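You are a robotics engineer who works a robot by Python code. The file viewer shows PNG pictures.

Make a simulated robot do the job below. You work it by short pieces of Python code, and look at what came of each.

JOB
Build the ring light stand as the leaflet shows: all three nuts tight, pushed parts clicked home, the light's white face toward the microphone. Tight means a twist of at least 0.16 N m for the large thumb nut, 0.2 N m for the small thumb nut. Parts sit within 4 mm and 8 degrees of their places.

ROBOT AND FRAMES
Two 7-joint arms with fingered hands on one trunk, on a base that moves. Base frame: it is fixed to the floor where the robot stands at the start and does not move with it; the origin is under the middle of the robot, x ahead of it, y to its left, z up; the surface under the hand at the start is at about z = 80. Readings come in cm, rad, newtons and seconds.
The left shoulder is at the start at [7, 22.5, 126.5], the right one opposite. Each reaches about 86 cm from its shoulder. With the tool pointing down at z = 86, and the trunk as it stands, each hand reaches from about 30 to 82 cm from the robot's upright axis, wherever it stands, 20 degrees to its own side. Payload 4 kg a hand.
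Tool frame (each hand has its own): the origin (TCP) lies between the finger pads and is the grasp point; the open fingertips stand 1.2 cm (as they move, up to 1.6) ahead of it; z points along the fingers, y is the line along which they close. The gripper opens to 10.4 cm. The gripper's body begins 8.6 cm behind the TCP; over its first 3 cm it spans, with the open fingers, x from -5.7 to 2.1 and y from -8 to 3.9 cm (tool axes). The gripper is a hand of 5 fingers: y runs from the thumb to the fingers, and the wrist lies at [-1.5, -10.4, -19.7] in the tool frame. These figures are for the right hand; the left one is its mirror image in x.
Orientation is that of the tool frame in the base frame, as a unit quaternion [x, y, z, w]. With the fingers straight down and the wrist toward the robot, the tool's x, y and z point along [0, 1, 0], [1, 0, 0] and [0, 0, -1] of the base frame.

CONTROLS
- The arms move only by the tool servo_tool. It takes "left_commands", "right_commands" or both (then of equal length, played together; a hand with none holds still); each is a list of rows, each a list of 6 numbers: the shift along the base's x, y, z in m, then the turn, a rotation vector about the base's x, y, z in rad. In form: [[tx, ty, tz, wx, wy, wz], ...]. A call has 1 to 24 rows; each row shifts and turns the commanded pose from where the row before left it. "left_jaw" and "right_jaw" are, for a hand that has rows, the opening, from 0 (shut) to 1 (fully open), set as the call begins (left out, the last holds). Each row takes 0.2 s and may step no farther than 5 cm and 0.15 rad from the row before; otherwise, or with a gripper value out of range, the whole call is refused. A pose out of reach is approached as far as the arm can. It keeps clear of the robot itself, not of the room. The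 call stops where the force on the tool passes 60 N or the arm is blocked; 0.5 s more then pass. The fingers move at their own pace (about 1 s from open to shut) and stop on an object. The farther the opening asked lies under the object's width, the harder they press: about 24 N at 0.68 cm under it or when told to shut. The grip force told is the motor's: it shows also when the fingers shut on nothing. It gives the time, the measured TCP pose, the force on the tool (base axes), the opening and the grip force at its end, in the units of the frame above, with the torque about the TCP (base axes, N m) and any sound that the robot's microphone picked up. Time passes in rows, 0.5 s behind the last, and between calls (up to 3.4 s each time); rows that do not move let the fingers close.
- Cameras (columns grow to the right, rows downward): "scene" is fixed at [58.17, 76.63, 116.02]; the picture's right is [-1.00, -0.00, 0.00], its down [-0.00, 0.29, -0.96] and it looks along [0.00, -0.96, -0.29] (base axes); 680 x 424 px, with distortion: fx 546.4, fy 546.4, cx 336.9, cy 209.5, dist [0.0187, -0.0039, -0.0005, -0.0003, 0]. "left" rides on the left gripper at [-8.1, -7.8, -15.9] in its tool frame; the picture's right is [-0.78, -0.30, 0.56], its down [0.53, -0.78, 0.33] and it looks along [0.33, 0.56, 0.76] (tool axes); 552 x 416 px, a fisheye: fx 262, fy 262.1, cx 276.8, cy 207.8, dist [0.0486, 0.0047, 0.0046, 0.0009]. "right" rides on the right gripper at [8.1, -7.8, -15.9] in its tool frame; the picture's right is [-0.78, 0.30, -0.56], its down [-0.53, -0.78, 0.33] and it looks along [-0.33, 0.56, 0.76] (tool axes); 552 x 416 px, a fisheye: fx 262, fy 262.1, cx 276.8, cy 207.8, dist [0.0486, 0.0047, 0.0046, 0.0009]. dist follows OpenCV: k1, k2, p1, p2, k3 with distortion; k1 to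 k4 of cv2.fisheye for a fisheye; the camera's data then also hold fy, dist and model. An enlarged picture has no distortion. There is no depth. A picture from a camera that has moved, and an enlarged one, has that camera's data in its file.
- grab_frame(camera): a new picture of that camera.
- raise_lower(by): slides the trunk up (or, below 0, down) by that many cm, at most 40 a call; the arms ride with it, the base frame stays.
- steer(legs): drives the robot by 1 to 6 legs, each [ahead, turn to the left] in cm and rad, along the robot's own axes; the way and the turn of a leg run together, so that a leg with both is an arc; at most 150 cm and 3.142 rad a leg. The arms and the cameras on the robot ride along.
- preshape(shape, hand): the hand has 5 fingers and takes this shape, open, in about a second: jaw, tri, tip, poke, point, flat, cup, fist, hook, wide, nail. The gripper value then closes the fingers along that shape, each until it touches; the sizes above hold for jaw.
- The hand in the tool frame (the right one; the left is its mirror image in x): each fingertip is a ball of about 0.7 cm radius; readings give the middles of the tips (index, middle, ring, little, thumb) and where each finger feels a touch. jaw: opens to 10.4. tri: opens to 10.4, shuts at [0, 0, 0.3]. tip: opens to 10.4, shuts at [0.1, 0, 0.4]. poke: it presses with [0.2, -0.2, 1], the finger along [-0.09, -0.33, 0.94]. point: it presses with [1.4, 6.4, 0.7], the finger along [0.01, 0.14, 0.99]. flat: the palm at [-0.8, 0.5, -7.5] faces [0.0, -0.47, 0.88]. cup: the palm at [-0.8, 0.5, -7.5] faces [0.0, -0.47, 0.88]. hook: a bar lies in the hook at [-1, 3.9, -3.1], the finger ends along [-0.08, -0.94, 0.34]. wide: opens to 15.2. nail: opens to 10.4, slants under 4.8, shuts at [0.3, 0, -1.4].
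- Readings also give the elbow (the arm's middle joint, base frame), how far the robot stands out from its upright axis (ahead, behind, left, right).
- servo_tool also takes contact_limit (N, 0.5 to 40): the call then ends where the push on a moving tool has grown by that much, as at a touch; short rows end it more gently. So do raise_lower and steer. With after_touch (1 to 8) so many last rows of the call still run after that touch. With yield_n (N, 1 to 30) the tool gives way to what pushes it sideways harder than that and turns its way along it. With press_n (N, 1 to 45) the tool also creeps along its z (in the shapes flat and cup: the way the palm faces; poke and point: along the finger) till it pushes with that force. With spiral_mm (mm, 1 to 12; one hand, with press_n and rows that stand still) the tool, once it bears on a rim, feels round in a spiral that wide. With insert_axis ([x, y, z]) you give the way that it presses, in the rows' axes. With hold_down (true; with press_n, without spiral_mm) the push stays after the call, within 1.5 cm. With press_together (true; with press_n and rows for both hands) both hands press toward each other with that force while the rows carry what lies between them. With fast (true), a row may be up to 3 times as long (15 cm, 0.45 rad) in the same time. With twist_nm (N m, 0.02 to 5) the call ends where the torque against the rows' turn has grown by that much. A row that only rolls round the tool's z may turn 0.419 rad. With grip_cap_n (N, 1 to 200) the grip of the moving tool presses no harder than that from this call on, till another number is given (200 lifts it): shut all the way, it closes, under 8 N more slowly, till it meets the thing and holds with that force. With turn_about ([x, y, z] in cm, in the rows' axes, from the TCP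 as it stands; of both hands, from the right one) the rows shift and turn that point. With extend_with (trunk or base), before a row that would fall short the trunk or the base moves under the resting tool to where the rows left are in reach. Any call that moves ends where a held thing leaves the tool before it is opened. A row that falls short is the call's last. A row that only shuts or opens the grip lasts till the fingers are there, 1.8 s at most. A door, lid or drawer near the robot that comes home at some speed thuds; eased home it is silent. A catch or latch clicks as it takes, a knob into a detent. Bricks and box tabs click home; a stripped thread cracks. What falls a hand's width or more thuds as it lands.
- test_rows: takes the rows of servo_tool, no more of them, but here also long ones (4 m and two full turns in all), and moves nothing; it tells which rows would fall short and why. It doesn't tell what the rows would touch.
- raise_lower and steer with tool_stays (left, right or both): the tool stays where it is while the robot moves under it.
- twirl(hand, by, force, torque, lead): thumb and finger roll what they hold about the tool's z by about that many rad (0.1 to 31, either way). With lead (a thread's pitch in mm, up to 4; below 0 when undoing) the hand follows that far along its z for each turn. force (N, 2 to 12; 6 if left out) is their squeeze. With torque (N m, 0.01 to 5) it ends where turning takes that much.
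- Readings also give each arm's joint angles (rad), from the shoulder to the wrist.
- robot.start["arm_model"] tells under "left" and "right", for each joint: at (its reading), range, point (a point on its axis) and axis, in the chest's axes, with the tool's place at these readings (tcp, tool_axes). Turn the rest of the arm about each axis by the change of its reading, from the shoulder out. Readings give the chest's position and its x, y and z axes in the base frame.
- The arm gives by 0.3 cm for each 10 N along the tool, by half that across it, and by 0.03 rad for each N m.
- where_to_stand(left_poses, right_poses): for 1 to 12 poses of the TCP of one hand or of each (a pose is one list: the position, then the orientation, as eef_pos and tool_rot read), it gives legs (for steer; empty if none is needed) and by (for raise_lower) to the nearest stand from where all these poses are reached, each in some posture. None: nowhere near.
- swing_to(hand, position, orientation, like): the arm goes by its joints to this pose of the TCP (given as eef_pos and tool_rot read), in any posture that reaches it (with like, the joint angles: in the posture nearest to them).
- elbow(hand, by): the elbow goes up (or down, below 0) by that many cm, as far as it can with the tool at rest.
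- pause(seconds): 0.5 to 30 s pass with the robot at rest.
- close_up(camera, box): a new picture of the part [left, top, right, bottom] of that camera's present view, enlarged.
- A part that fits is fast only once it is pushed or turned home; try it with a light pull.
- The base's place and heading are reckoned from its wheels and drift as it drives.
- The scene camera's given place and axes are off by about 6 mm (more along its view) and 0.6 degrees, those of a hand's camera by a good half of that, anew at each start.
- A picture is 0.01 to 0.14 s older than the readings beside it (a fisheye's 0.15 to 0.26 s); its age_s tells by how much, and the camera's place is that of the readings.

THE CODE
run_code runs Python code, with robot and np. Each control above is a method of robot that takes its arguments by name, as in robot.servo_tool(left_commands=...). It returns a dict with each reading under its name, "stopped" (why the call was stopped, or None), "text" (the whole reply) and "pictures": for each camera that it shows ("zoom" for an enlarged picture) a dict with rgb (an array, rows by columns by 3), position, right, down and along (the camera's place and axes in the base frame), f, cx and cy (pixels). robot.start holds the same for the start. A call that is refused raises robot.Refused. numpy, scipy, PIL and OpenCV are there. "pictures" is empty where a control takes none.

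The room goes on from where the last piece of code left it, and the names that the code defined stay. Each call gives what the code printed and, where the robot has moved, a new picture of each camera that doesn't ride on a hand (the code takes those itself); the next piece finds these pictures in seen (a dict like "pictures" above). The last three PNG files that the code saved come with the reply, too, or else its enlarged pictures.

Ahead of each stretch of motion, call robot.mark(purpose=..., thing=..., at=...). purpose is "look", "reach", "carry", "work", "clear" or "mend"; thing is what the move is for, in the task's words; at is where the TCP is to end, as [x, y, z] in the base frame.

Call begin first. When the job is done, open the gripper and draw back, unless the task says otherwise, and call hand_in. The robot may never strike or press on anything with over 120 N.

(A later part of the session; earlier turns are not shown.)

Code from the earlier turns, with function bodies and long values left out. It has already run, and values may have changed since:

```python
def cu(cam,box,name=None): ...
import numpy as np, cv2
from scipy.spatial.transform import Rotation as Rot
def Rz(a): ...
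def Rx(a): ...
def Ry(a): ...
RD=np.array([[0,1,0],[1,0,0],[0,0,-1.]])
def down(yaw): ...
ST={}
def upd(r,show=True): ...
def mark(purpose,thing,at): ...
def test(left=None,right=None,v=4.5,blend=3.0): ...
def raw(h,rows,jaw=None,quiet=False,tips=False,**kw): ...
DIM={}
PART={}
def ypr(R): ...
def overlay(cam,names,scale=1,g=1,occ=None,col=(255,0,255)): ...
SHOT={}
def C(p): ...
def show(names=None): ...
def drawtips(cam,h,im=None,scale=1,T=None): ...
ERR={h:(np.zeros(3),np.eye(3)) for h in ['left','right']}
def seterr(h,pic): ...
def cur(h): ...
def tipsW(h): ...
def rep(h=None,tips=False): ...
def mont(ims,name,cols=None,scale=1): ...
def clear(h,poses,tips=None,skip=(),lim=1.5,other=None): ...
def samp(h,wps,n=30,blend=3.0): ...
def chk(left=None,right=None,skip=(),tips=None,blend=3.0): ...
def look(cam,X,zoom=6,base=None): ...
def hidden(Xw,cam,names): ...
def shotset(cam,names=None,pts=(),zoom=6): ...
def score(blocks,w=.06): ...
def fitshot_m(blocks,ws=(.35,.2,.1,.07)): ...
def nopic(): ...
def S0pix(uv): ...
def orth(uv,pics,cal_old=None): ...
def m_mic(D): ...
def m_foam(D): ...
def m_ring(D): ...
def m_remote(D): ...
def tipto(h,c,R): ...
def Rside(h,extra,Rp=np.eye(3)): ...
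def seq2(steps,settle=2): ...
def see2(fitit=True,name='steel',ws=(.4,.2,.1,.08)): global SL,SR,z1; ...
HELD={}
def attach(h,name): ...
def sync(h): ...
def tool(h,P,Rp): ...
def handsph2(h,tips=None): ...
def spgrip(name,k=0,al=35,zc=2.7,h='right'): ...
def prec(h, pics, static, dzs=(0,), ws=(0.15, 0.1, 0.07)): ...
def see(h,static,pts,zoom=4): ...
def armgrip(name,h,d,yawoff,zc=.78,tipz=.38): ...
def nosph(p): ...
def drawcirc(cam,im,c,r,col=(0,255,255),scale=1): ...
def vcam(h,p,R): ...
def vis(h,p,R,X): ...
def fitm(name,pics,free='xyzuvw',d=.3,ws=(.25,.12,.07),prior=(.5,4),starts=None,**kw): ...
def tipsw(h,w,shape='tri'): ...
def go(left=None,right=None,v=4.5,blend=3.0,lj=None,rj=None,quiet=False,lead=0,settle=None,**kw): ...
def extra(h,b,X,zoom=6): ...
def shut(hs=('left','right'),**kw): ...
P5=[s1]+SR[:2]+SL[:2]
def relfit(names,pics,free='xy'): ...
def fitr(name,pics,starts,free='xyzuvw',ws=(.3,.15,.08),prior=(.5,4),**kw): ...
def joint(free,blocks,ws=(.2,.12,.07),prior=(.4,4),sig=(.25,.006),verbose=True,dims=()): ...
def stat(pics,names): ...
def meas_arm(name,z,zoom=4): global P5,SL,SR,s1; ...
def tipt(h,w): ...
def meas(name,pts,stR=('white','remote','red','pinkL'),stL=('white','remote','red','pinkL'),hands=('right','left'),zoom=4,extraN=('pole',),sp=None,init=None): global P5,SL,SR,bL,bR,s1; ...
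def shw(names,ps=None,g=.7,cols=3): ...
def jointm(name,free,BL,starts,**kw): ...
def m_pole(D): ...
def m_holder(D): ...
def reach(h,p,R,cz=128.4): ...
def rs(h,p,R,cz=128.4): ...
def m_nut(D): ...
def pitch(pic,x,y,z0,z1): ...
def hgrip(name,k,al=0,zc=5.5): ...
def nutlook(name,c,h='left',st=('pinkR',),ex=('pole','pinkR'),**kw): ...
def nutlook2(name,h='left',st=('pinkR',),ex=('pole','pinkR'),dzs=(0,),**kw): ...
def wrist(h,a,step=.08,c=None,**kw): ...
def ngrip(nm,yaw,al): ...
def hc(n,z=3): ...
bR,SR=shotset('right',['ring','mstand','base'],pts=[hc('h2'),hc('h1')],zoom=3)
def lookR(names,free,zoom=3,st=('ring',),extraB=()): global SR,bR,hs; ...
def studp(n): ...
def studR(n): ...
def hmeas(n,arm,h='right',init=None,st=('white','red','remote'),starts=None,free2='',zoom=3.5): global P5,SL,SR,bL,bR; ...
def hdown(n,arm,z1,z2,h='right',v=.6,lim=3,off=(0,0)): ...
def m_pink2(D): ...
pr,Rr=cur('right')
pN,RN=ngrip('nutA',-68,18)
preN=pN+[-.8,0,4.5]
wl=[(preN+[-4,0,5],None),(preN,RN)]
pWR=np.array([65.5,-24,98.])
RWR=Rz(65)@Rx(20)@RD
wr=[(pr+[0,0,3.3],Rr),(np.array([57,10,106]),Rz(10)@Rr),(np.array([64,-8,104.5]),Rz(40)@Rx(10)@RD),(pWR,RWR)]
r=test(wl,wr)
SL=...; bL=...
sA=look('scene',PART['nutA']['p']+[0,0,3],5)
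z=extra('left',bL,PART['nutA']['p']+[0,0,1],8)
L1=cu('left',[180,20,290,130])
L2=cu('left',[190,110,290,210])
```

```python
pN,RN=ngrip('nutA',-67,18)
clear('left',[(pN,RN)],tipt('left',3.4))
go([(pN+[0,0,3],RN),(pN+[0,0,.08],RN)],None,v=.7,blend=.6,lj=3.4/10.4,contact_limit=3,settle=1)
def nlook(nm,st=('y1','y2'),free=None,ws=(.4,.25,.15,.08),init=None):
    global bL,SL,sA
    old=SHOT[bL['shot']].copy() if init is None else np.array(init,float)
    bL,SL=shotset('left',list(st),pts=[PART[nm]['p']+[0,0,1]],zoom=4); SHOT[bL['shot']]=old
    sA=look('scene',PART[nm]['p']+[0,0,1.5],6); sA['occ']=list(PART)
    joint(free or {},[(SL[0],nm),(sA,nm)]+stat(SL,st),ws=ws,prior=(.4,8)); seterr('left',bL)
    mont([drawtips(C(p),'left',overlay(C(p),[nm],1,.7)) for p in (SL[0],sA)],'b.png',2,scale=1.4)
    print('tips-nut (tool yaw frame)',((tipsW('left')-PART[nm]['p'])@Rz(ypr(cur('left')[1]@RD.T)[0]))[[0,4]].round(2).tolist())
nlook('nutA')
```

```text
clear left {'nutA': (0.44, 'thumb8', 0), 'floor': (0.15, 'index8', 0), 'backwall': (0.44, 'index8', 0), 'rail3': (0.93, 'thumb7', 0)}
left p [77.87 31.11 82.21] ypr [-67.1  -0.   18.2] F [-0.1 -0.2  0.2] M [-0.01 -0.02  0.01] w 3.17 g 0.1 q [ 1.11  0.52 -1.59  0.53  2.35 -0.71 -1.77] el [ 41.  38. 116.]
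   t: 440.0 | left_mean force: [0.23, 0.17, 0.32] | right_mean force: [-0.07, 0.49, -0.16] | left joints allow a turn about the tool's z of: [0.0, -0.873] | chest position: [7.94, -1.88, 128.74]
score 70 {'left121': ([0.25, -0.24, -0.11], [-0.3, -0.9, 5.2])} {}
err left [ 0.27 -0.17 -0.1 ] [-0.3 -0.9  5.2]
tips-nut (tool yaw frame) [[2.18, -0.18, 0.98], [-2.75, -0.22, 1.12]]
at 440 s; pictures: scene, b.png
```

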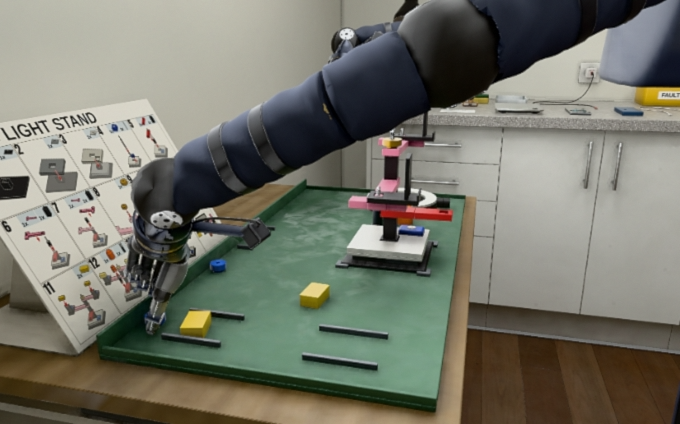

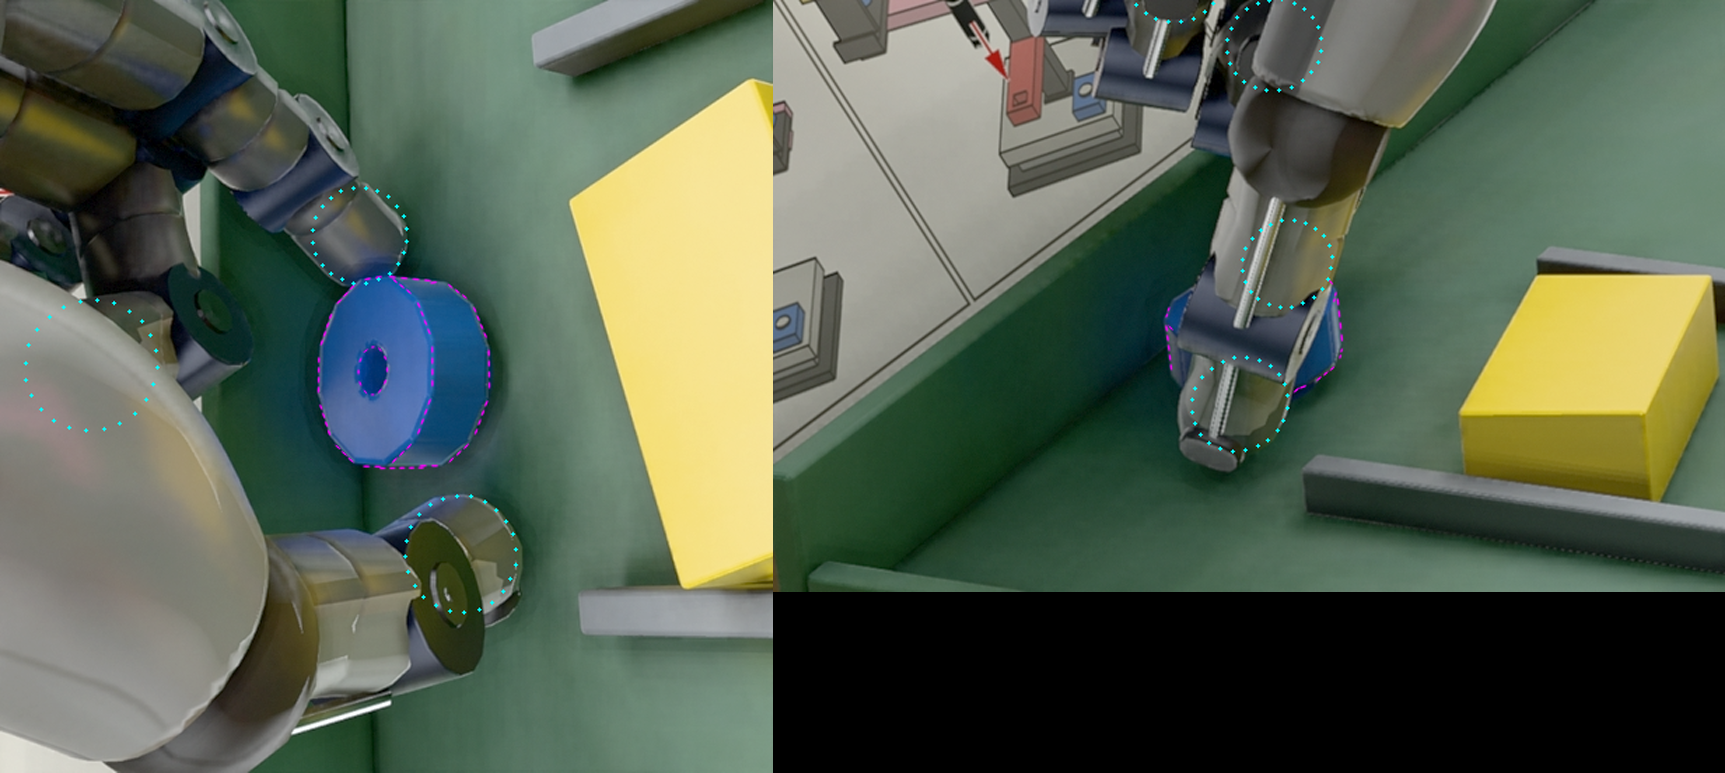

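```python
shut(['left'],grip_cap_n=12)
PART['nutA']['p']+=Rz(-67)@[-.2,0,0]
nlook('nutA',free={'nutA':'xyzuvw'}); attach('left','nutA'); print(HELD['left'][1])
S,Rs=studp('pinkL'),studR('pinkL')
def nutpose(arm,z,yaw,h='left'):
    S,Rs=studp(arm),studR(arm); nm,a,Q=HELD[h]
    y0=ypr(RD.T@RD)[0]; Rn=Rs; R=Rn@Q.T; R=Rot.from_rotvec(Rs[:,2]*np.radians(yaw-ypr(R@RD.T)[0])).as_matrix()@R
    return S+Rs@[0,0,z]-R@a,R
pT,RT=nutpose('pinkL',2.7,-90); print(pT,ypr(RT@RD.T))
pl,Rl=cur('left')
wl=[(pl+[-.2,0,3.5],Rl),(np.array([66,22,97]),None),(pT+[3,1,1.2],RT),(pT,RT)]
chk(wl); test(wl); pf,Rf=nutpose('pinkL',.8,-90); clear('left',[(pf,Rf)])
```

```text
left p [77.65 31.28 82.17] ypr [-66.6   0.1  18.1] F [-0.8  0.4  0.4] M [ 0.06 -0.05  0.02] w 2.01 g 12.0 q [ 1.11  0.52 -1.59  0.52  2.35 -0.71 -1.77] el [ 41.  38. 116.]
  tips [[0.01, 1.38, 0.41], [0.9, -0.27, -5.16], [2.46, -0.66, -6.0], [3.61, -0.79, -6.54], [0.06, -1.83, 0.3]]
   t: 441.3 | left_mean force: [-0.01, -0.04, 0.08] | left_touch: [[0.02, 1.07, 0.37], -, -, -, [0.01, -1.36, 0.36]] | right_mean force: [0.03, 0.27, 0.08] | left joints allow a turn about the tool's z of: [0.0, -0.873] | chest position: [7.92, -1.88, 128.74]
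nutA [77.805 31.482 80.826] [10.77 -0.69 -0.93]
score 67 {'left122': ([0.3, -0.15, -0.14], [-2.7, -0.8, -1.0])} {}
err left [ 0.3  -0.2  -0.13] [-2.7 -0.8 -1. ]
tips-nut (tool yaw frame) [[1.54, -0.07, 0.93], [-1.67, -0.05, 1.05]]
[-0.213 -0.165  1.316]
[51.554 11.899 98.675] [-89.999   0.895  17.908]
clear left {'pinkL': (0.87, 'held', 29), 'floor': (-0.02, 'held', 0), 'backwall': (1.01, 'held', 0), 'rail3': (1.2, 'thumb7', 0)}
14 rows: every row is in reach
left fingertips at the last pose, as now bent (base frame): [[52.4, -1.6, 98.4], [52.0, 0.2, 104.1], [53.3, 0.3, 105.3], [54.2, 0.2, 106.3], [53.2, 1.6, 98.6]]
clear left {'pinkL': (0.23, 'held', 0), 'h1': (0.06, 'held', 0)}
at 441 s; pictures: scene, b.png
```

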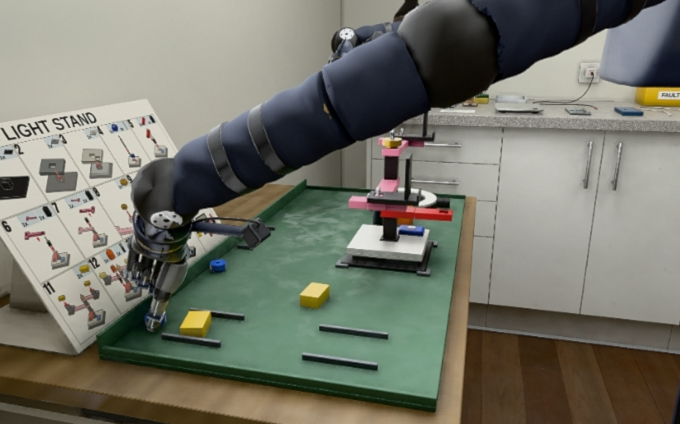

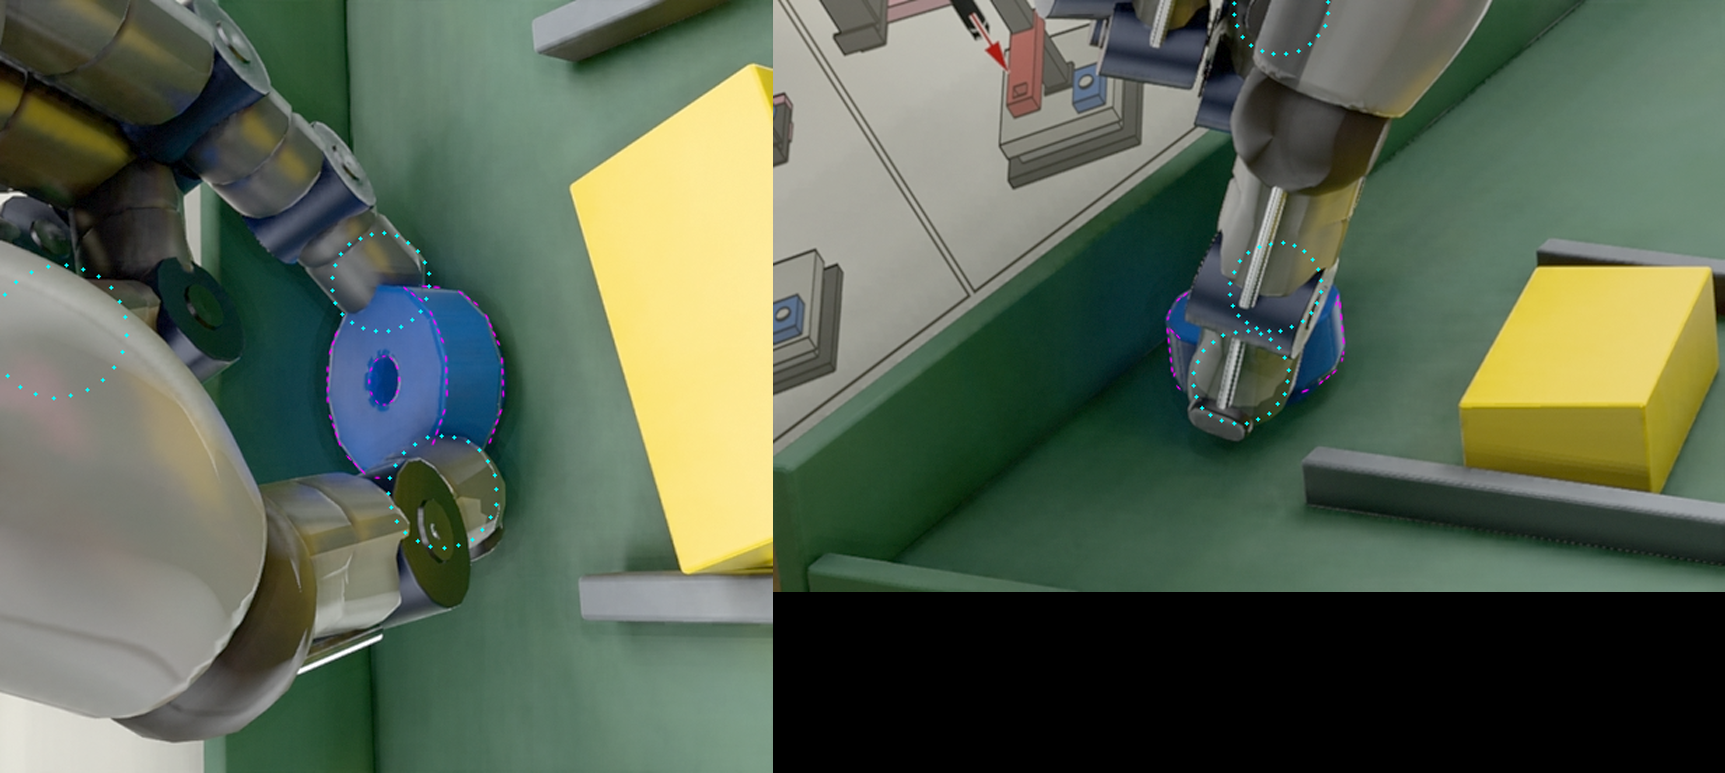

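```python
pT=pT+[.25,-.12,-.1]
wl=[(pl+[-.2,0,3.5],Rl),(np.array([66,22,97]),None),(pT+[3,1,1.2],RT),(pT,RT)]
mark('carry','small thumb nut',pT-[0,0,1.5])
go(wl,None)
ERR['left']=(np.array([.05,-.05,0]),np.eye(3)); sync('left'); show(['nutA'])
def nmeas(n,arm,hol,init=None,st=('white','red'),free2='yzuvw',starts=None,free='xyzuvw',useR=False):
    global bL,SL,P5,bR,SR
    S=studp(arm); q=PART[n]['p'].copy(); Rq=PART[n]['R'].copy(); c=(S+[0,0,1]+q+[0,0,.7])/2
    bL,SL=shotset('left',list(st),pts=[c,S+[-3.5,0,2]],zoom=4); SHOT[bL['shot']]=np.array([0.05,-.05,0,0,0,0.]) if init is None else init.copy()
    s1=look('scene',c+[-1,0,0],6); P5=[s1]+SL[:2]; ex=[]
    if useR:
        bR,SR=shotset('right',['white','pinkR'],pts=[c],zoom=6); SHOT[bR['shot']]=RINIT.copy(); P5.append(SR[0]); ex=stat(SR,['white','pinkR'])
    BL=[(p,k) for p in P5 for k in (n,arm,hol)]+stat(SL,st)+ex
    joint({arm:free2,hol:'xyzuvw'},[b for b in BL if b[1]!=n],ws=(.35,.2,.1),prior=(.3,3),verbose=False)
    jointm(n,free,BL,starts or [(q+d,Rq) for d in ([0,0,0],[.2,0,0],[0,.25,0],[0,-.25,0])],ws=(.3,.15,.08),prior=(.5,8))
    seterr('left',bL)
    print('nut-stud',((PART[n]['p']-studp(arm))@studR(arm)).round(3),'axis',(PART[n]['R'][:,2]@studR(arm)).round(3),'holder',((PART[hol]['p']-studp(arm))@studR(arm)).round(2),ypr(studR(arm).T@PART[hol]['R']).round(1),'arm',PART[arm]['p'].round(2),ypr(PART[arm]['R']).round(1))
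    mont([overlay(C(p),[n,arm,hol],1,.6) for p in P5],'b.png',3 if len(P5)==3 else 2,scale=1 if len(P5)==3 else 1.2)
nmeas('nutA','pinkL','h1')
```

```text
left p [51.84 11.92 98.51] ypr [-89.9   1.1  17.7] F [ 0.4 -0.9 -0.5] M [-0.03 -0.02 -0.01] w 2.01 g 12.4 q [ 1.73  0.92 -2.14  2.16  1.3  -0.46 -0.37] el [ 36.  48. 131.]
   t: 444.7 | left_mean force: [-0.08, -0.11, -0.15] | left_touch: [[-0.02, 1.09, 0.39], -, -, -, [-0.01, -1.35, 0.2]] | right_mean force: [-0.13, -0.29, -0.07] | left joints allow a turn about the tool's z of: [3.84, -1.92] | chest position: [7.84, -1.84, 128.98]
nutA [51.78 12.26 97.33] [-12.1  -0.1   0.3]
312 [51.79 12.01 97.35] [-12.    0.8   1.2]
311 [51.79 12.   97.34] [-12.1   0.8   1.1]
310 [51.79 12.   97.35] [-12.1   0.8   1.2]
303 [51.73 12.37 97.48] [-11.5   0.5  -0.2]
{'left123': ([0.32, -0.19, -0.05], [2.6, 2.5, -7.9])}
err left [ 0.23 -0.26 -0.1 ] [ 2.6  2.5 -7.9]
nut-stud [-0.005  0.073  2.891] axis [ 0.01  -0.029  1.   ] holder [-0.01  0.05 -0.03] [ 0.3 -0.2 -0.5] arm [51.9  -0.63 93.34] [90.5  0.3 -0. ]
at 445 s; pictures: scene, b.png
```

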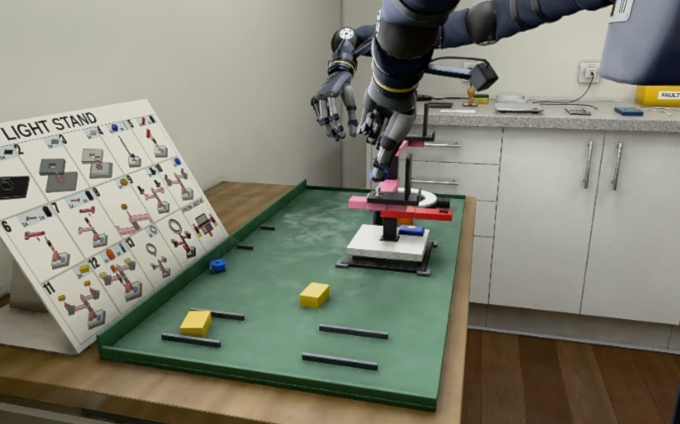

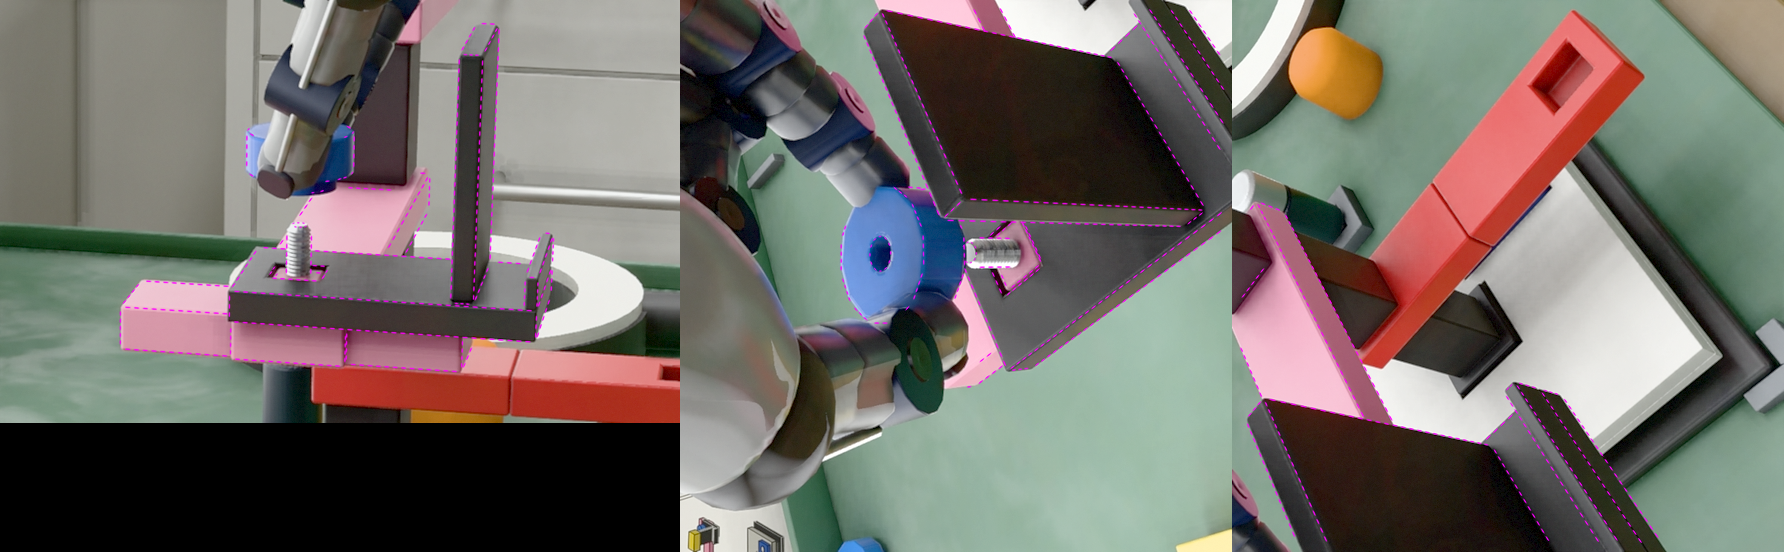

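```python
attach('left','nutA'); pl,Rl=cur('left')
go([(pl+[0,-.06,-.5],Rl),(pl+[0,-.06,-2.1],Rl)],None,v=.3,blend=.1,contact_limit=2.5)
sync('left'); show(['nutA'])
nmeas('nutA','pinkL','h1',init=SHOT[bL['shot']])
```

```text
left p [51.71 11.74 96.49] ypr [-90.3   1.3  17.6] F [0.4 1.6 1.8] M [-0.09 -0.01  0.  ] w 2.01 g 12.0 q [ 1.67  0.92 -2.14  2.14  1.23 -0.44 -0.34] el [ 36.  48. 130.]
   t: 447.7 | left_mean force: [0.53, 1.49, 1.57] | left_touch: [[-0.11, 1.13, 0.39], -, -, -, [-0.02, -1.31, 0.18]] | right_mean force: [0.1, -0.08, 0.03] | left joints allow a turn about the tool's z of: [3.84, -2.094] | chest position: [7.84, -1.82, 128.98]
nutA [51.73 11.89 95.3 ] [-11.9   0.8   1.1]
278 [51.69 11.89 95.3 ] [-11.7  -1.2  -1.1]
277 [51.7  11.87 95.29] [-11.7  -0.9  -0.8]
277 [51.7  11.99 95.33] [-12.2  -1.6   1.9]
276 [51.69 11.9  95.3 ] [-11.8  -1.3  -1.4]
{'left124': ([0.22, -0.25, 0.0], [1.4, -1.6, -11.3])}
err left [ 0.15 -0.38  0.01] [  1.4  -1.6 -11.3]
nut-stud [0.008 0.131 1.192] axis [-0.013 -0.007  1.   ] holder [-0.04  0.18  0.02] [ 0.4 -0.3 -0.5] arm [51.9  -0.85 93.31] [90.9  1.7 -0.2]
at 448 s; pictures: scene, b.png
```

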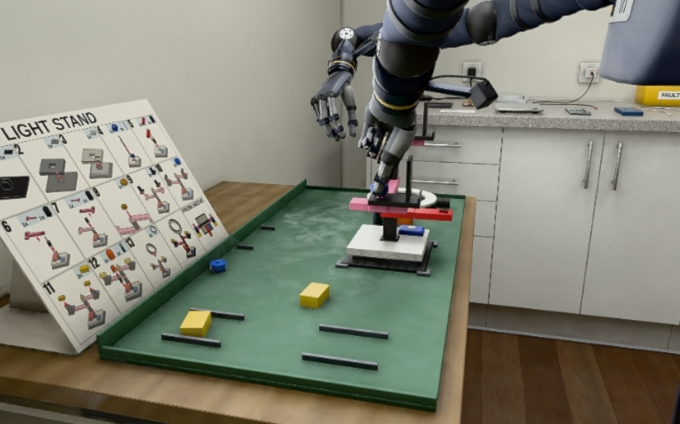

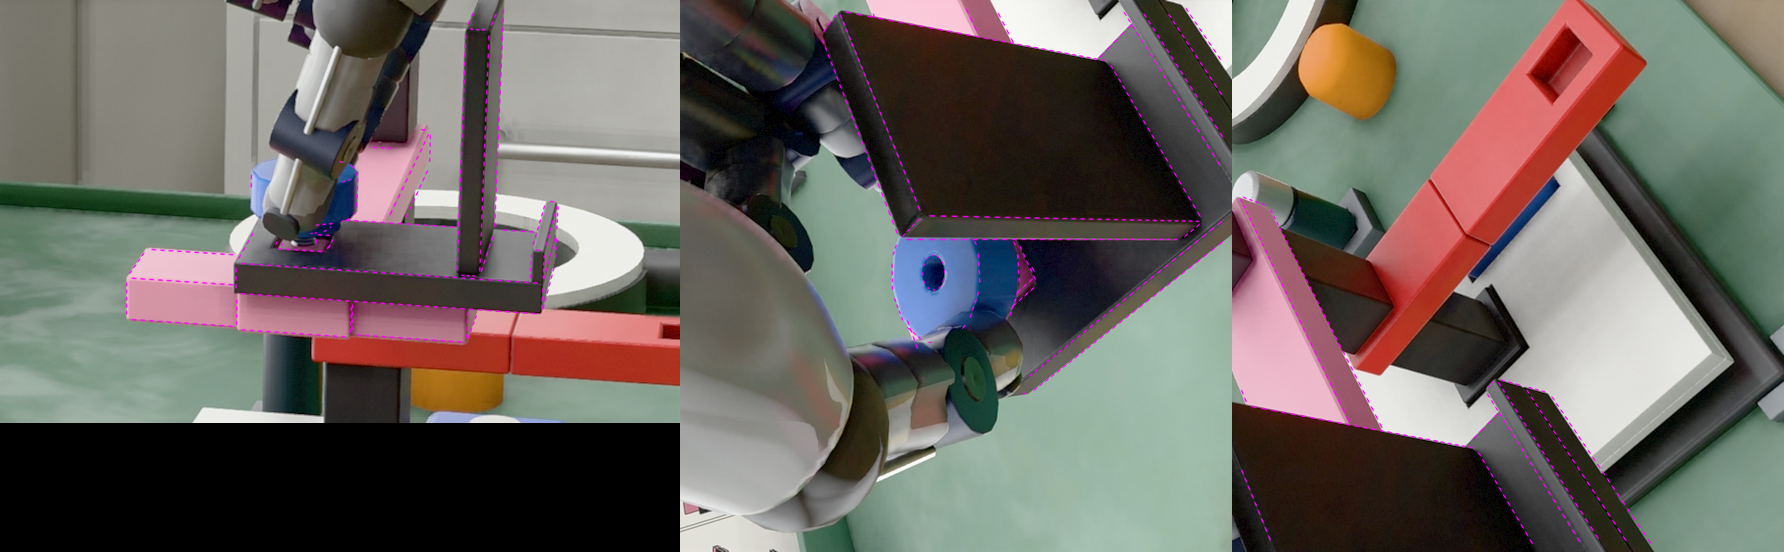

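```python
del HELD['left']; pl,Rl=cur('left')
nb=PART['nutA']['p']+[.03,0,.3]; RN=down(-90); pN=nb+[0,0,1.25]
print(pN-pl); clear('left',[(pN,RN)],tipt('left',3.3))
mark('reach','small thumb nut',pN)
go([(pN,RN)],None,v=2.2,lj=3.4/10.4,lead=1)
PART['nutA']['p']=nb; PART['nutA']['R']=Rz(-12); PART['pinkL']['R']=Rz(90.6)@Ry(.4); PART['pinkL']['p']=np.array([51.9,-.7,93.36]); PART['h1']['p']=studp('pinkL'); PART['h1']['R']=studR('pinkL')
nmeas('nutA','pinkL','h1',init=np.array([.15,-.2,0,0,0,-.004]),free='xyzw')
print('tcp-nut',cur('left')[0]-PART['nutA']['p'], (tipsW('left')-PART['nutA']['p'])[[0,4]])
```

```text
[0.092 0.275 0.244]
clear left {'pinkL': (1.28, 'index8', 0), 'nutA': (0.36, 'thumb8', 0), 'h1': (0.84, 'index8', 0)}
left p [51.72 12.   96.84] ypr [-90.1   0.4   0.2] F [ 0.5 -1.1 -0.3] M [-0.04 -0.02  0.01] w 3.49 g 0.0 q [ 1.62  0.86 -2.03  1.92  1.93 -0.64 -0.8 ] el [ 38.  47. 129.]
   t: 451.1 | left_mean force: [-0.06, -0.07, -0.1] | right_mean force: [0.05, 0.28, 0.25] | left joints allow a turn about the tool's z of: [2.793, -0.175] | chest position: [7.84, -1.84, 128.93]
315 [51.67 12.17 95.49] [-12.   0.   0.]
315 [51.67 12.17 95.49] [-11.9   0.    0. ]
314 [51.67 12.17 95.49] [-11.9   0.    0. ]
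294 [51.78 11.61 95.39] [-12.1   0.    0. ]
{'left125': ([0.21, 0.05, -0.02], [-4.0, -1.6, -8.0])}
err left [ 0.17 -0.08  0.03] [-4.  -1.6 -8. ]
nut-stud [-0.035  0.31   1.251] axis [ 0.011 -0.032  0.999] holder [-0.04  0.32  0.08] [0.6 0.3 0.3] arm [51.9  -0.75 93.48] [90.7  1.8 -0.6]
tcp-nut [0.073 0.134 1.361] [[ 0.088 -2.345  0.956]
 [ 0.08   2.625  1.067]]
at 451 s; pictures: scene, b.png
```

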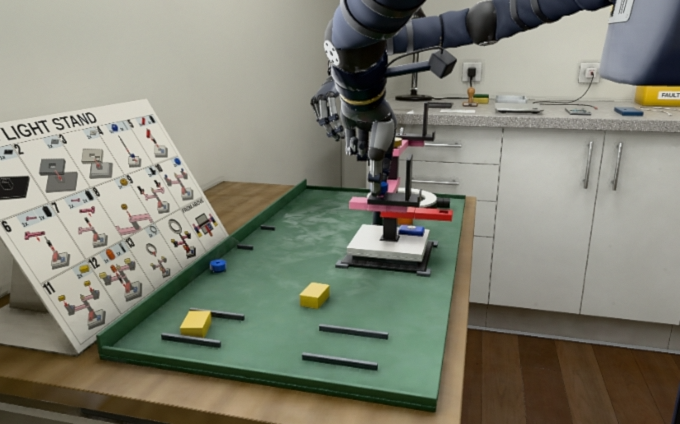

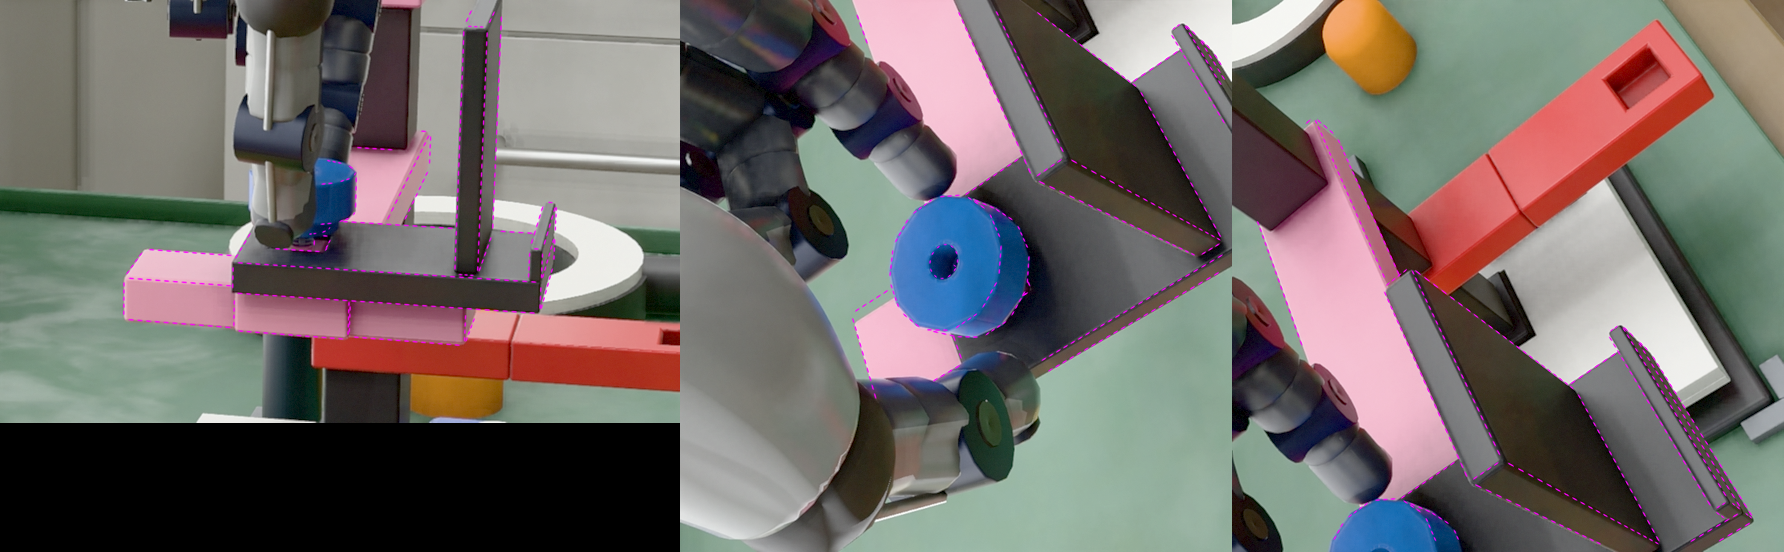

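```python
mark('work','small thumb nut',cur('left')[0]-[0,0,.4])
upd(robot.twirl(hand='left',by=26,force=8,torque=0.1,lead=1.0)); rep('left',True)
PART['nutA']['p'][2]-=.3
nmeas('nutA','pinkL','h1',init=SHOT[bL['shot']],free='xyzw',starts=[(PART['nutA']['p']+[0,0,dz],Rz(a)) for dz in (0,.25) for a in (0,15)])
print('tcp-nut',cur('left')[0]-PART['nutA']['p'],'nut above plate',((PART['nutA']['p']-PART['h1']['p'])@PART['h1']['R']).round(2))
```

```text
left p [51.83 12.21 96.5 ] ypr [-89.9   0.1   0.2] F [-0.2  0.6 -0.1] M [0.01 0.01 0.01] w 2.35 g 0.1 q [ 1.61  0.86 -2.03  1.92  1.93 -0.64 -0.8 ] el [ 38.  46. 129.]
  tips [[-0.67, 2.06, 0.48], [0.81, -0.31, -5.15], [2.45, -0.61, -5.96], [3.64, -0.75, -6.54], [0.84, -1.93, 0.3]]
   t: 513.0 | left_mean force: [0.02, -0.64, -0.04] | right_mean force: [-0.08, -0.06, 0.08] | chest position: [7.84, -1.83, 128.93] | fingers rolled: 21.45 | strokes: 30
233 [52.06 12.13 95.45] [14.5  0.   0. ]
221 [51.42 12.18 95.35] [15.1  0.   0. ]
221 [51.93 12.18 95.45] [-0.  0.  0.]
219 [51.7  12.29 95.36] [0.3 0.  0. ]
{'left126': ([0.16, -0.07, 0.06], [-2.5, -1.9, -4.0])}
err left [ 0.16 -0.14  0.09] [-2.5 -1.9 -4. ]
nut-stud [0.186 0.174 1.002] axis [ 0.02  -0.022  1.   ] holder [-0.21  0.14  0.06] [-0.6  0.4 -0.1] arm [51.9  -0.63 93.54] [89.9  1.3 -1.2]
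tcp-nut [-0.244  0.012  1.115] nut above plate [0.38 0.04 0.95]
at 513 s; pictures: scene, b.png
```

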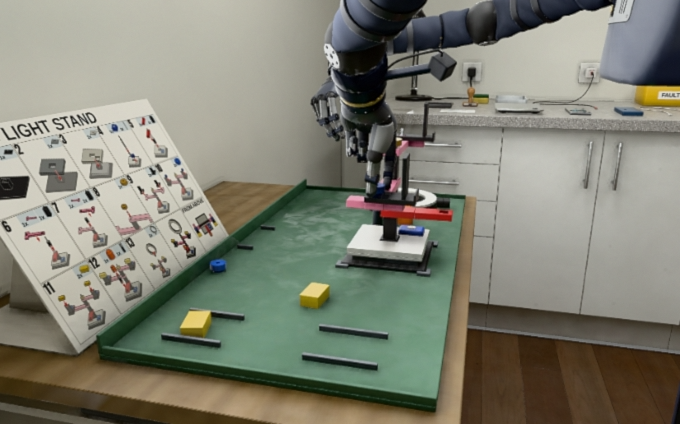

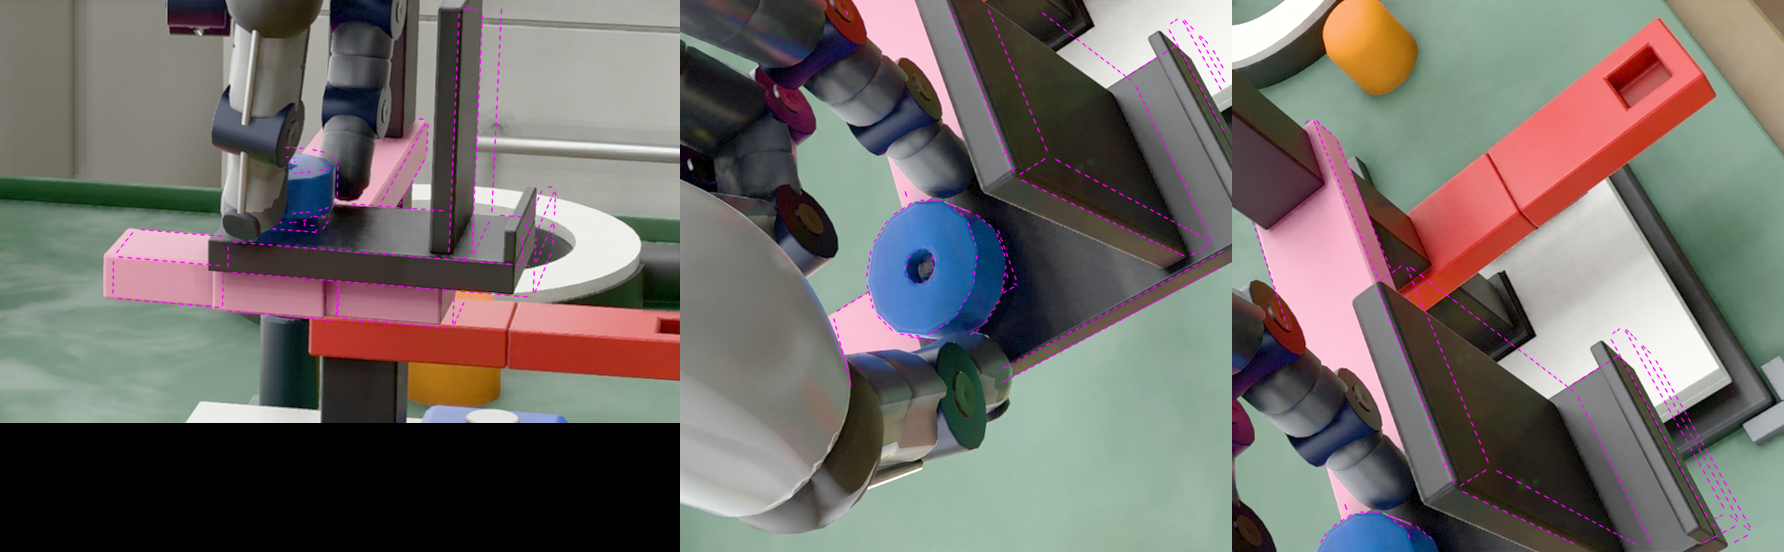

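```python
def setarm(arm,hol,yaw,pitch,roll=0,p=None,nut=None,nz=None,nyaw=0):
    if p is not None: PART[arm]['p']=np.array(p,float)
    PART[arm]['R']=Rz(yaw)@Ry(pitch)@Rx(roll); PART[hol]['p']=studp(arm); PART[hol]['R']=studR(arm)
    if nut: PART[nut]['p']=studp(arm)+studR(arm)@[0,0,nz]; PART[nut]['R']=studR(arm)@Rz(nyaw)
def armfit(arm,hol,nut,pics,ex,yaws,pitches,p,nzs=(.8,),extra_parts=()):
    shots={q['shot']:SHOT[q['shot']].copy() for q in pics if q['cam']!='scene'}; res=[]
    B0=[(q,k) for q in pics for k in (arm,hol)]
    for y in yaws:
        for pi_ in pitches:
            setarm(arm,hol,y,pi_,p=p,nut=nut,nz=nzs[0]); res.append((score(B0,.12),y,pi_))
    res.sort(reverse=True); setarm(arm,hol,res[0][1],res[0][2],p=p,nut=nut,nz=nzs[0])
    joint({arm:'xyzuvw',hol:'xyzuvw'},B0+ex,ws=(.25,.15,.08),prior=(.25,2),verbose=False)
    if nut:
        H=PART[hol]; jointm(nut,'xyzw',[(q,k) for q in pics for k in (arm,hol,nut)]+ex,[(H['p']+H['R']@[0,0,z],H['R']@Rz(a)) for z in nzs for a in (0,15)],ws=(.2,.12,.07),prior=(.3,15))
        print('nut rel holder',((PART[nut]['p']-H['p'])@H['R']).round(2))
    show([arm,hol]); print('holder rel stud',((PART[hol]['p']-studp(arm))@studR(arm)).round(2))
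    mont([overlay(C(q),[k for k in (nut,arm,hol) if k]+list(extra_parts),1,.6) for q in pics],'b.png',3)
DIM['pink']['sx']=12.62
SHOT[bL['shot']]=np.array([.2,0,0,-.003,-.002,-.006])
armfit('pinkL','h1','nutA',P5,stat(SL,['white','red']),np.arange(87,91,.4),np.arange(-.4,2.2,.4),[51.9,-.62,93.45],nzs=(.8,1.05)); seterr('left',bL)
print('tcp-nut',cur('left')[0]-PART['nutA']['p'])
```

```text
310 [52.12 12.05 95.28] [-1.8 -0.3 -0.8]
308 [52.14 12.04 95.27] [13.7 -0.1 -0.8]
306 [52.12 12.07 95.33] [13.9 -0.1 -0.8]
303 [52.03 12.14 95.47] [-3.  -0.3 -0.8]
{'left126': ([0.15, -0.03, -0.02], [-5.1, -3.0, -5.0])}
nut rel holder [-0.   -0.04  0.8 ]
pinkL [51.8  -0.6  93.64] [88.4  1.5 -0.7]
h1 [52.13 12.08 94.48] [-0.9 -0.3 -0.8]
holder rel stud [-0.    0.04 -0.  ]
err left [ 0.16 -0.15  0.05] [-5.1 -3.  -5. ]
tcp-nut [-0.305  0.091  1.233]
at 513 s; pictures: b.png
```

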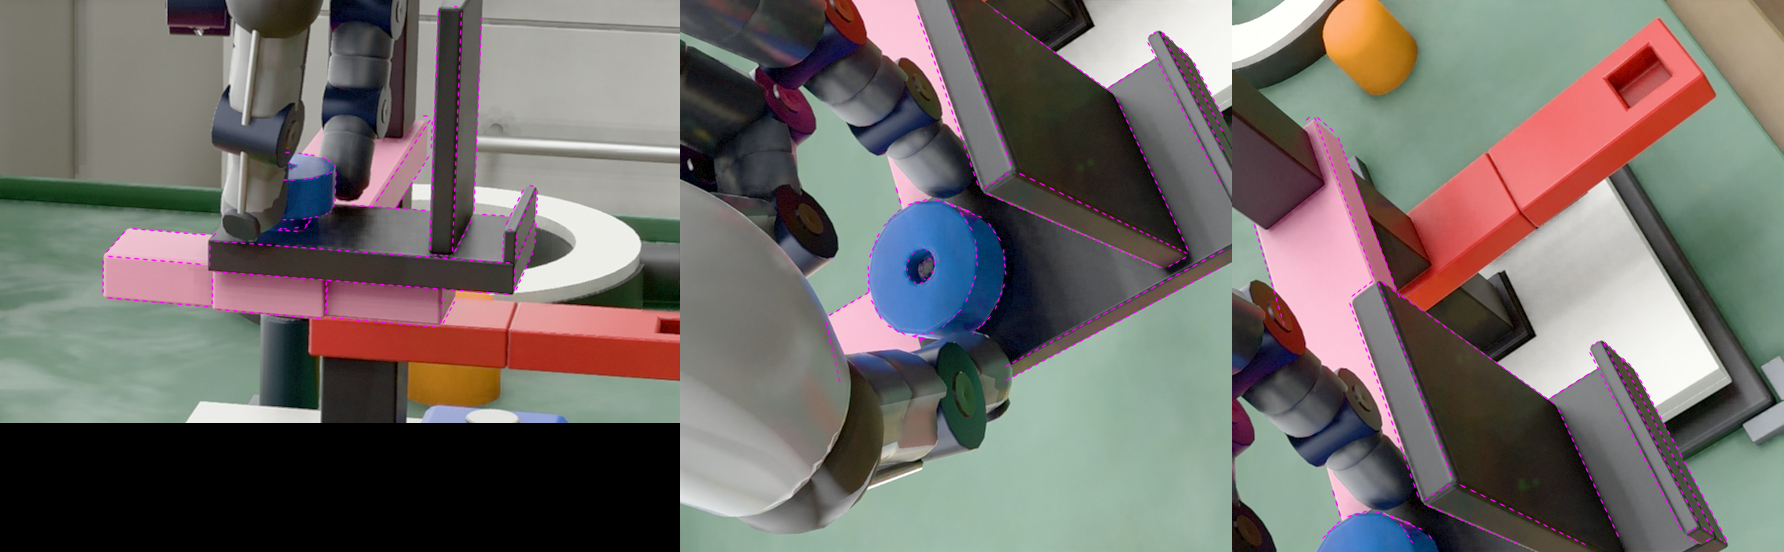

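```python
def totri(nut,yaw):
    global pN,RN
    pl,Rl=cur('left'); A=PART[nut]['R'][:,2]; RN=Rot.from_rotvec(np.cross([0,0,1],A)).as_matrix()@down(yaw); pN=PART[nut]['p']+A*(.95+.36)
    wl=[(pN+[0,0,2.4],RN)]
    clear('left',[(pN+[0,0,2.4],RN)],tipsw('left',10.4)); clear('left',[(pN,Rz(a)@RN) for a in (0,-20,-40,-60)],tipsw('left',3.8))
    r=test(wl+[(pN,RN),(pN,Rz(-45)@RN)])
    return wl,'every row' in r['text']
wl,ok=totri('nutA',-80)
if ok:
    mark('reach','small thumb nut',pN)
    go(wl,None,v=1.5,lj=3.8/10.4,settle=0,quiet=True)
    upd(robot.preshape(shape='tri',hand='left'))
    go([(pN+[0,0,1.6],RN),(pN,RN)],None,v=.6,blend=.3,lj=3.7/10.4)
    nmeas('nutA','pinkL','h1',init=SHOT[bL['shot']],free='xyzw',starts=[(PART['nutA']['p'].copy(),PART['nutA']['R'].copy())])
    print('tcp-nut',cur('left')[0]-PART['nutA']['p'])
```

```text
clear left {}
clear left {'pinkL': (1.1, 'index8', 0), 'nutA': (0.63, 'thumb8', 3), 'h1': (-0.12, 'index4', 3)}
12 rows: every row is in reach
left fingertips at the last pose, as now bent (base frame): [[51.3, -1.0, 96.2], [54.1, -0.5, 101.7], [55.5, -1.6, 102.5], [56.3, -2.4, 103.1], [55.2, 0.5, 96.3]]
left p [52.28 12.13 96.64] ypr [-79.8  -0.8   0.5] F [-0.4 -0.1  1.3] M [0.03 0.02 0.  ] w 3.75 g 0.0 q [ 1.67  0.88 -2.11  1.98  1.78 -0.51 -0.52] el [ 37.  47. 130.]
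   t: 518.2 | left_mean force: [0.12, 0.3, 0.12] | right_mean force: [-0.23, 0.21, -0.31] | left joints allow a turn about the tool's z of: [2.967, 0.0] | chest position: [7.85, -1.85, 129.01]
369 [52.12 12.05 95.24] [-2.6 -0.3 -0.8]
{'left127': ([0.21, 0.06, -0.17], [-3.6, -0.4, -5.0])}
err left [ 0.19 -0.04 -0.15] [-3.6 -0.4 -5. ]
nut-stud [ 0.028 -0.028  0.761] axis [ 0.004 -0.017  1.   ] holder [0.   0.05 0.01] [0.6 0.  0.8] arm [51.8  -0.59 93.68] [88.6  1.7 -0.5]
tcp-nut [0.195 0.186 1.203]
at 518 s; pictures: scene, b.png
```

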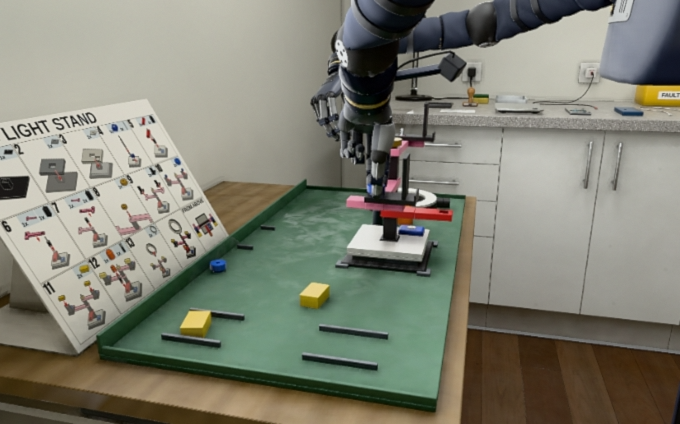

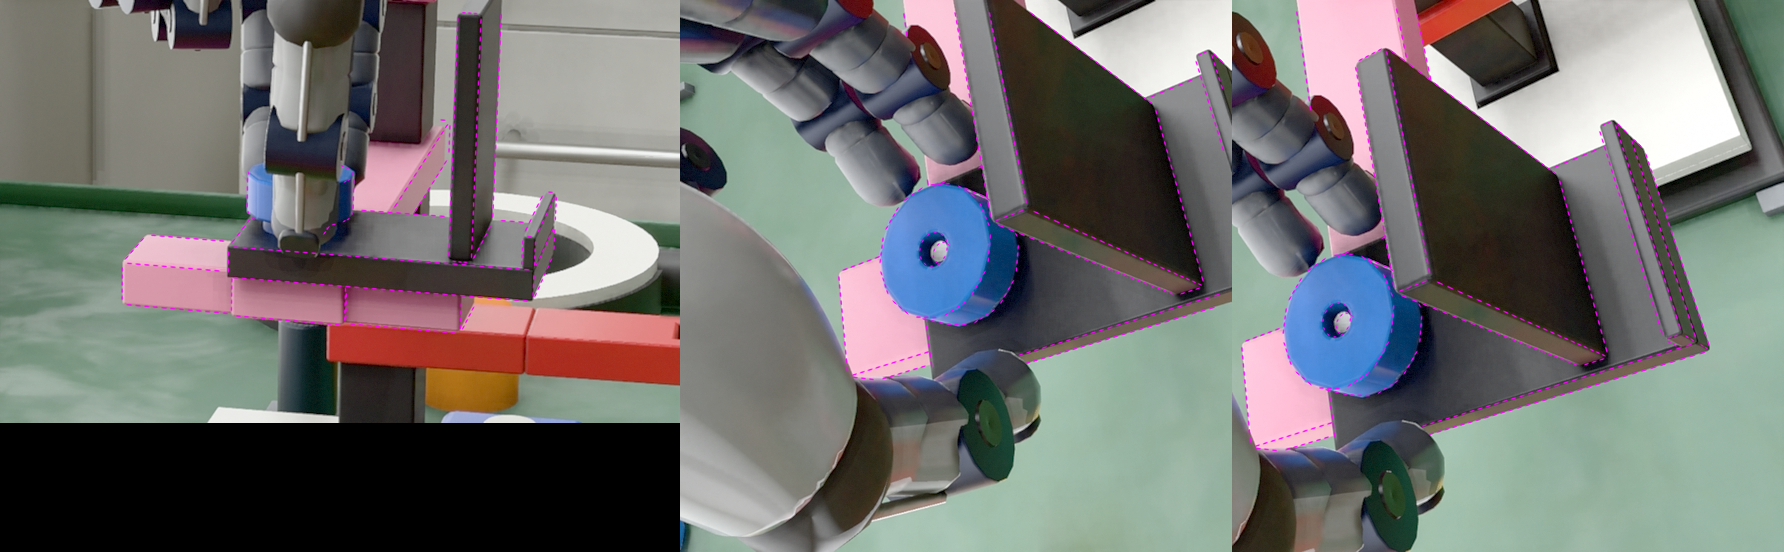

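```python
raw('left',[[-.07,-.08,.04],[-.07,-.08,.04]],quiet=True)
shut(['left'],grip_cap_n=18)
mark('work','small thumb nut',cur('left')[0])
if np.linalg.norm(ST['r']['left_mean force'])<4:
    wrist('left',.75,step=.06,twist_nm=.3,contact_limit=8)
    s1=look('scene',PART['nutA']['p']+[-1,0,1],6); l1=look('left',PART['nutA']['p']+[0,0,1],4)
    mont([s1,l1],'b.png',2,scale=1.4)
```

```text
left p [51.99 12.03 96.53] ypr [-79.8  -0.7   0.3] F [-0.7 -1.2 -0.4] M [ 0.01  0.01 -0.03] w 1.82 g 13.0 q [ 1.67  0.87 -2.11  1.98  1.77 -0.5  -0.52] el [ 37.  47. 130.]
  tips [[-0.79, 1.43, 0.39], [0.88, 1.59, 0.36], [2.5, -0.65, -5.63], [3.63, -0.86, -6.28], [-0.16, -1.71, 0.24]]
   t: 520.2 | left_mean force: [-0.09, -0.44, 0.18] | left_touch: [[-0.58, 0.94, 0.35], [0.81, 1.1, 0.36], -, -, [0.1, -1.23, 0.29]] | right_mean force: [-0.05, 0.0, -0.06] | left joints allow a turn about the tool's z of: [2.967, 0.0] | chest position: [7.83, -1.87, 129.01]
left p [52.06 12.27 96.57] ypr [-122.8   -0.9    0.4] F [-0.8  1.5  0.6] M [-0.03 -0.05  0.05] w 1.5 g 17.6 q [ 1.51  0.73 -1.88  1.68  2.18 -1.06 -1.48] el [ 40.  43. 127.]
  tips [[-0.9, 1.35, 0.41], [0.81, 1.52, 0.4], [2.53, -0.36, -6.64], [3.69, -0.48, -7.08], [-0.16, -1.71, 0.24]]
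   t: 523.4 | left_mean force: [0.45, 1.21, 0.67] | left_touch: [[-0.7, 0.93, 0.38], [0.66, 1.12, 0.35], -, -, [0.02, -1.24, 0.22]] | right_mean force: [0.08, 0.15, -0.01] | left joints allow a turn about the tool's z of: [2.269, -0.873] | chest position: [7.88, -1.72, 129.08]
at 523 s; pictures: scene, b.png
```

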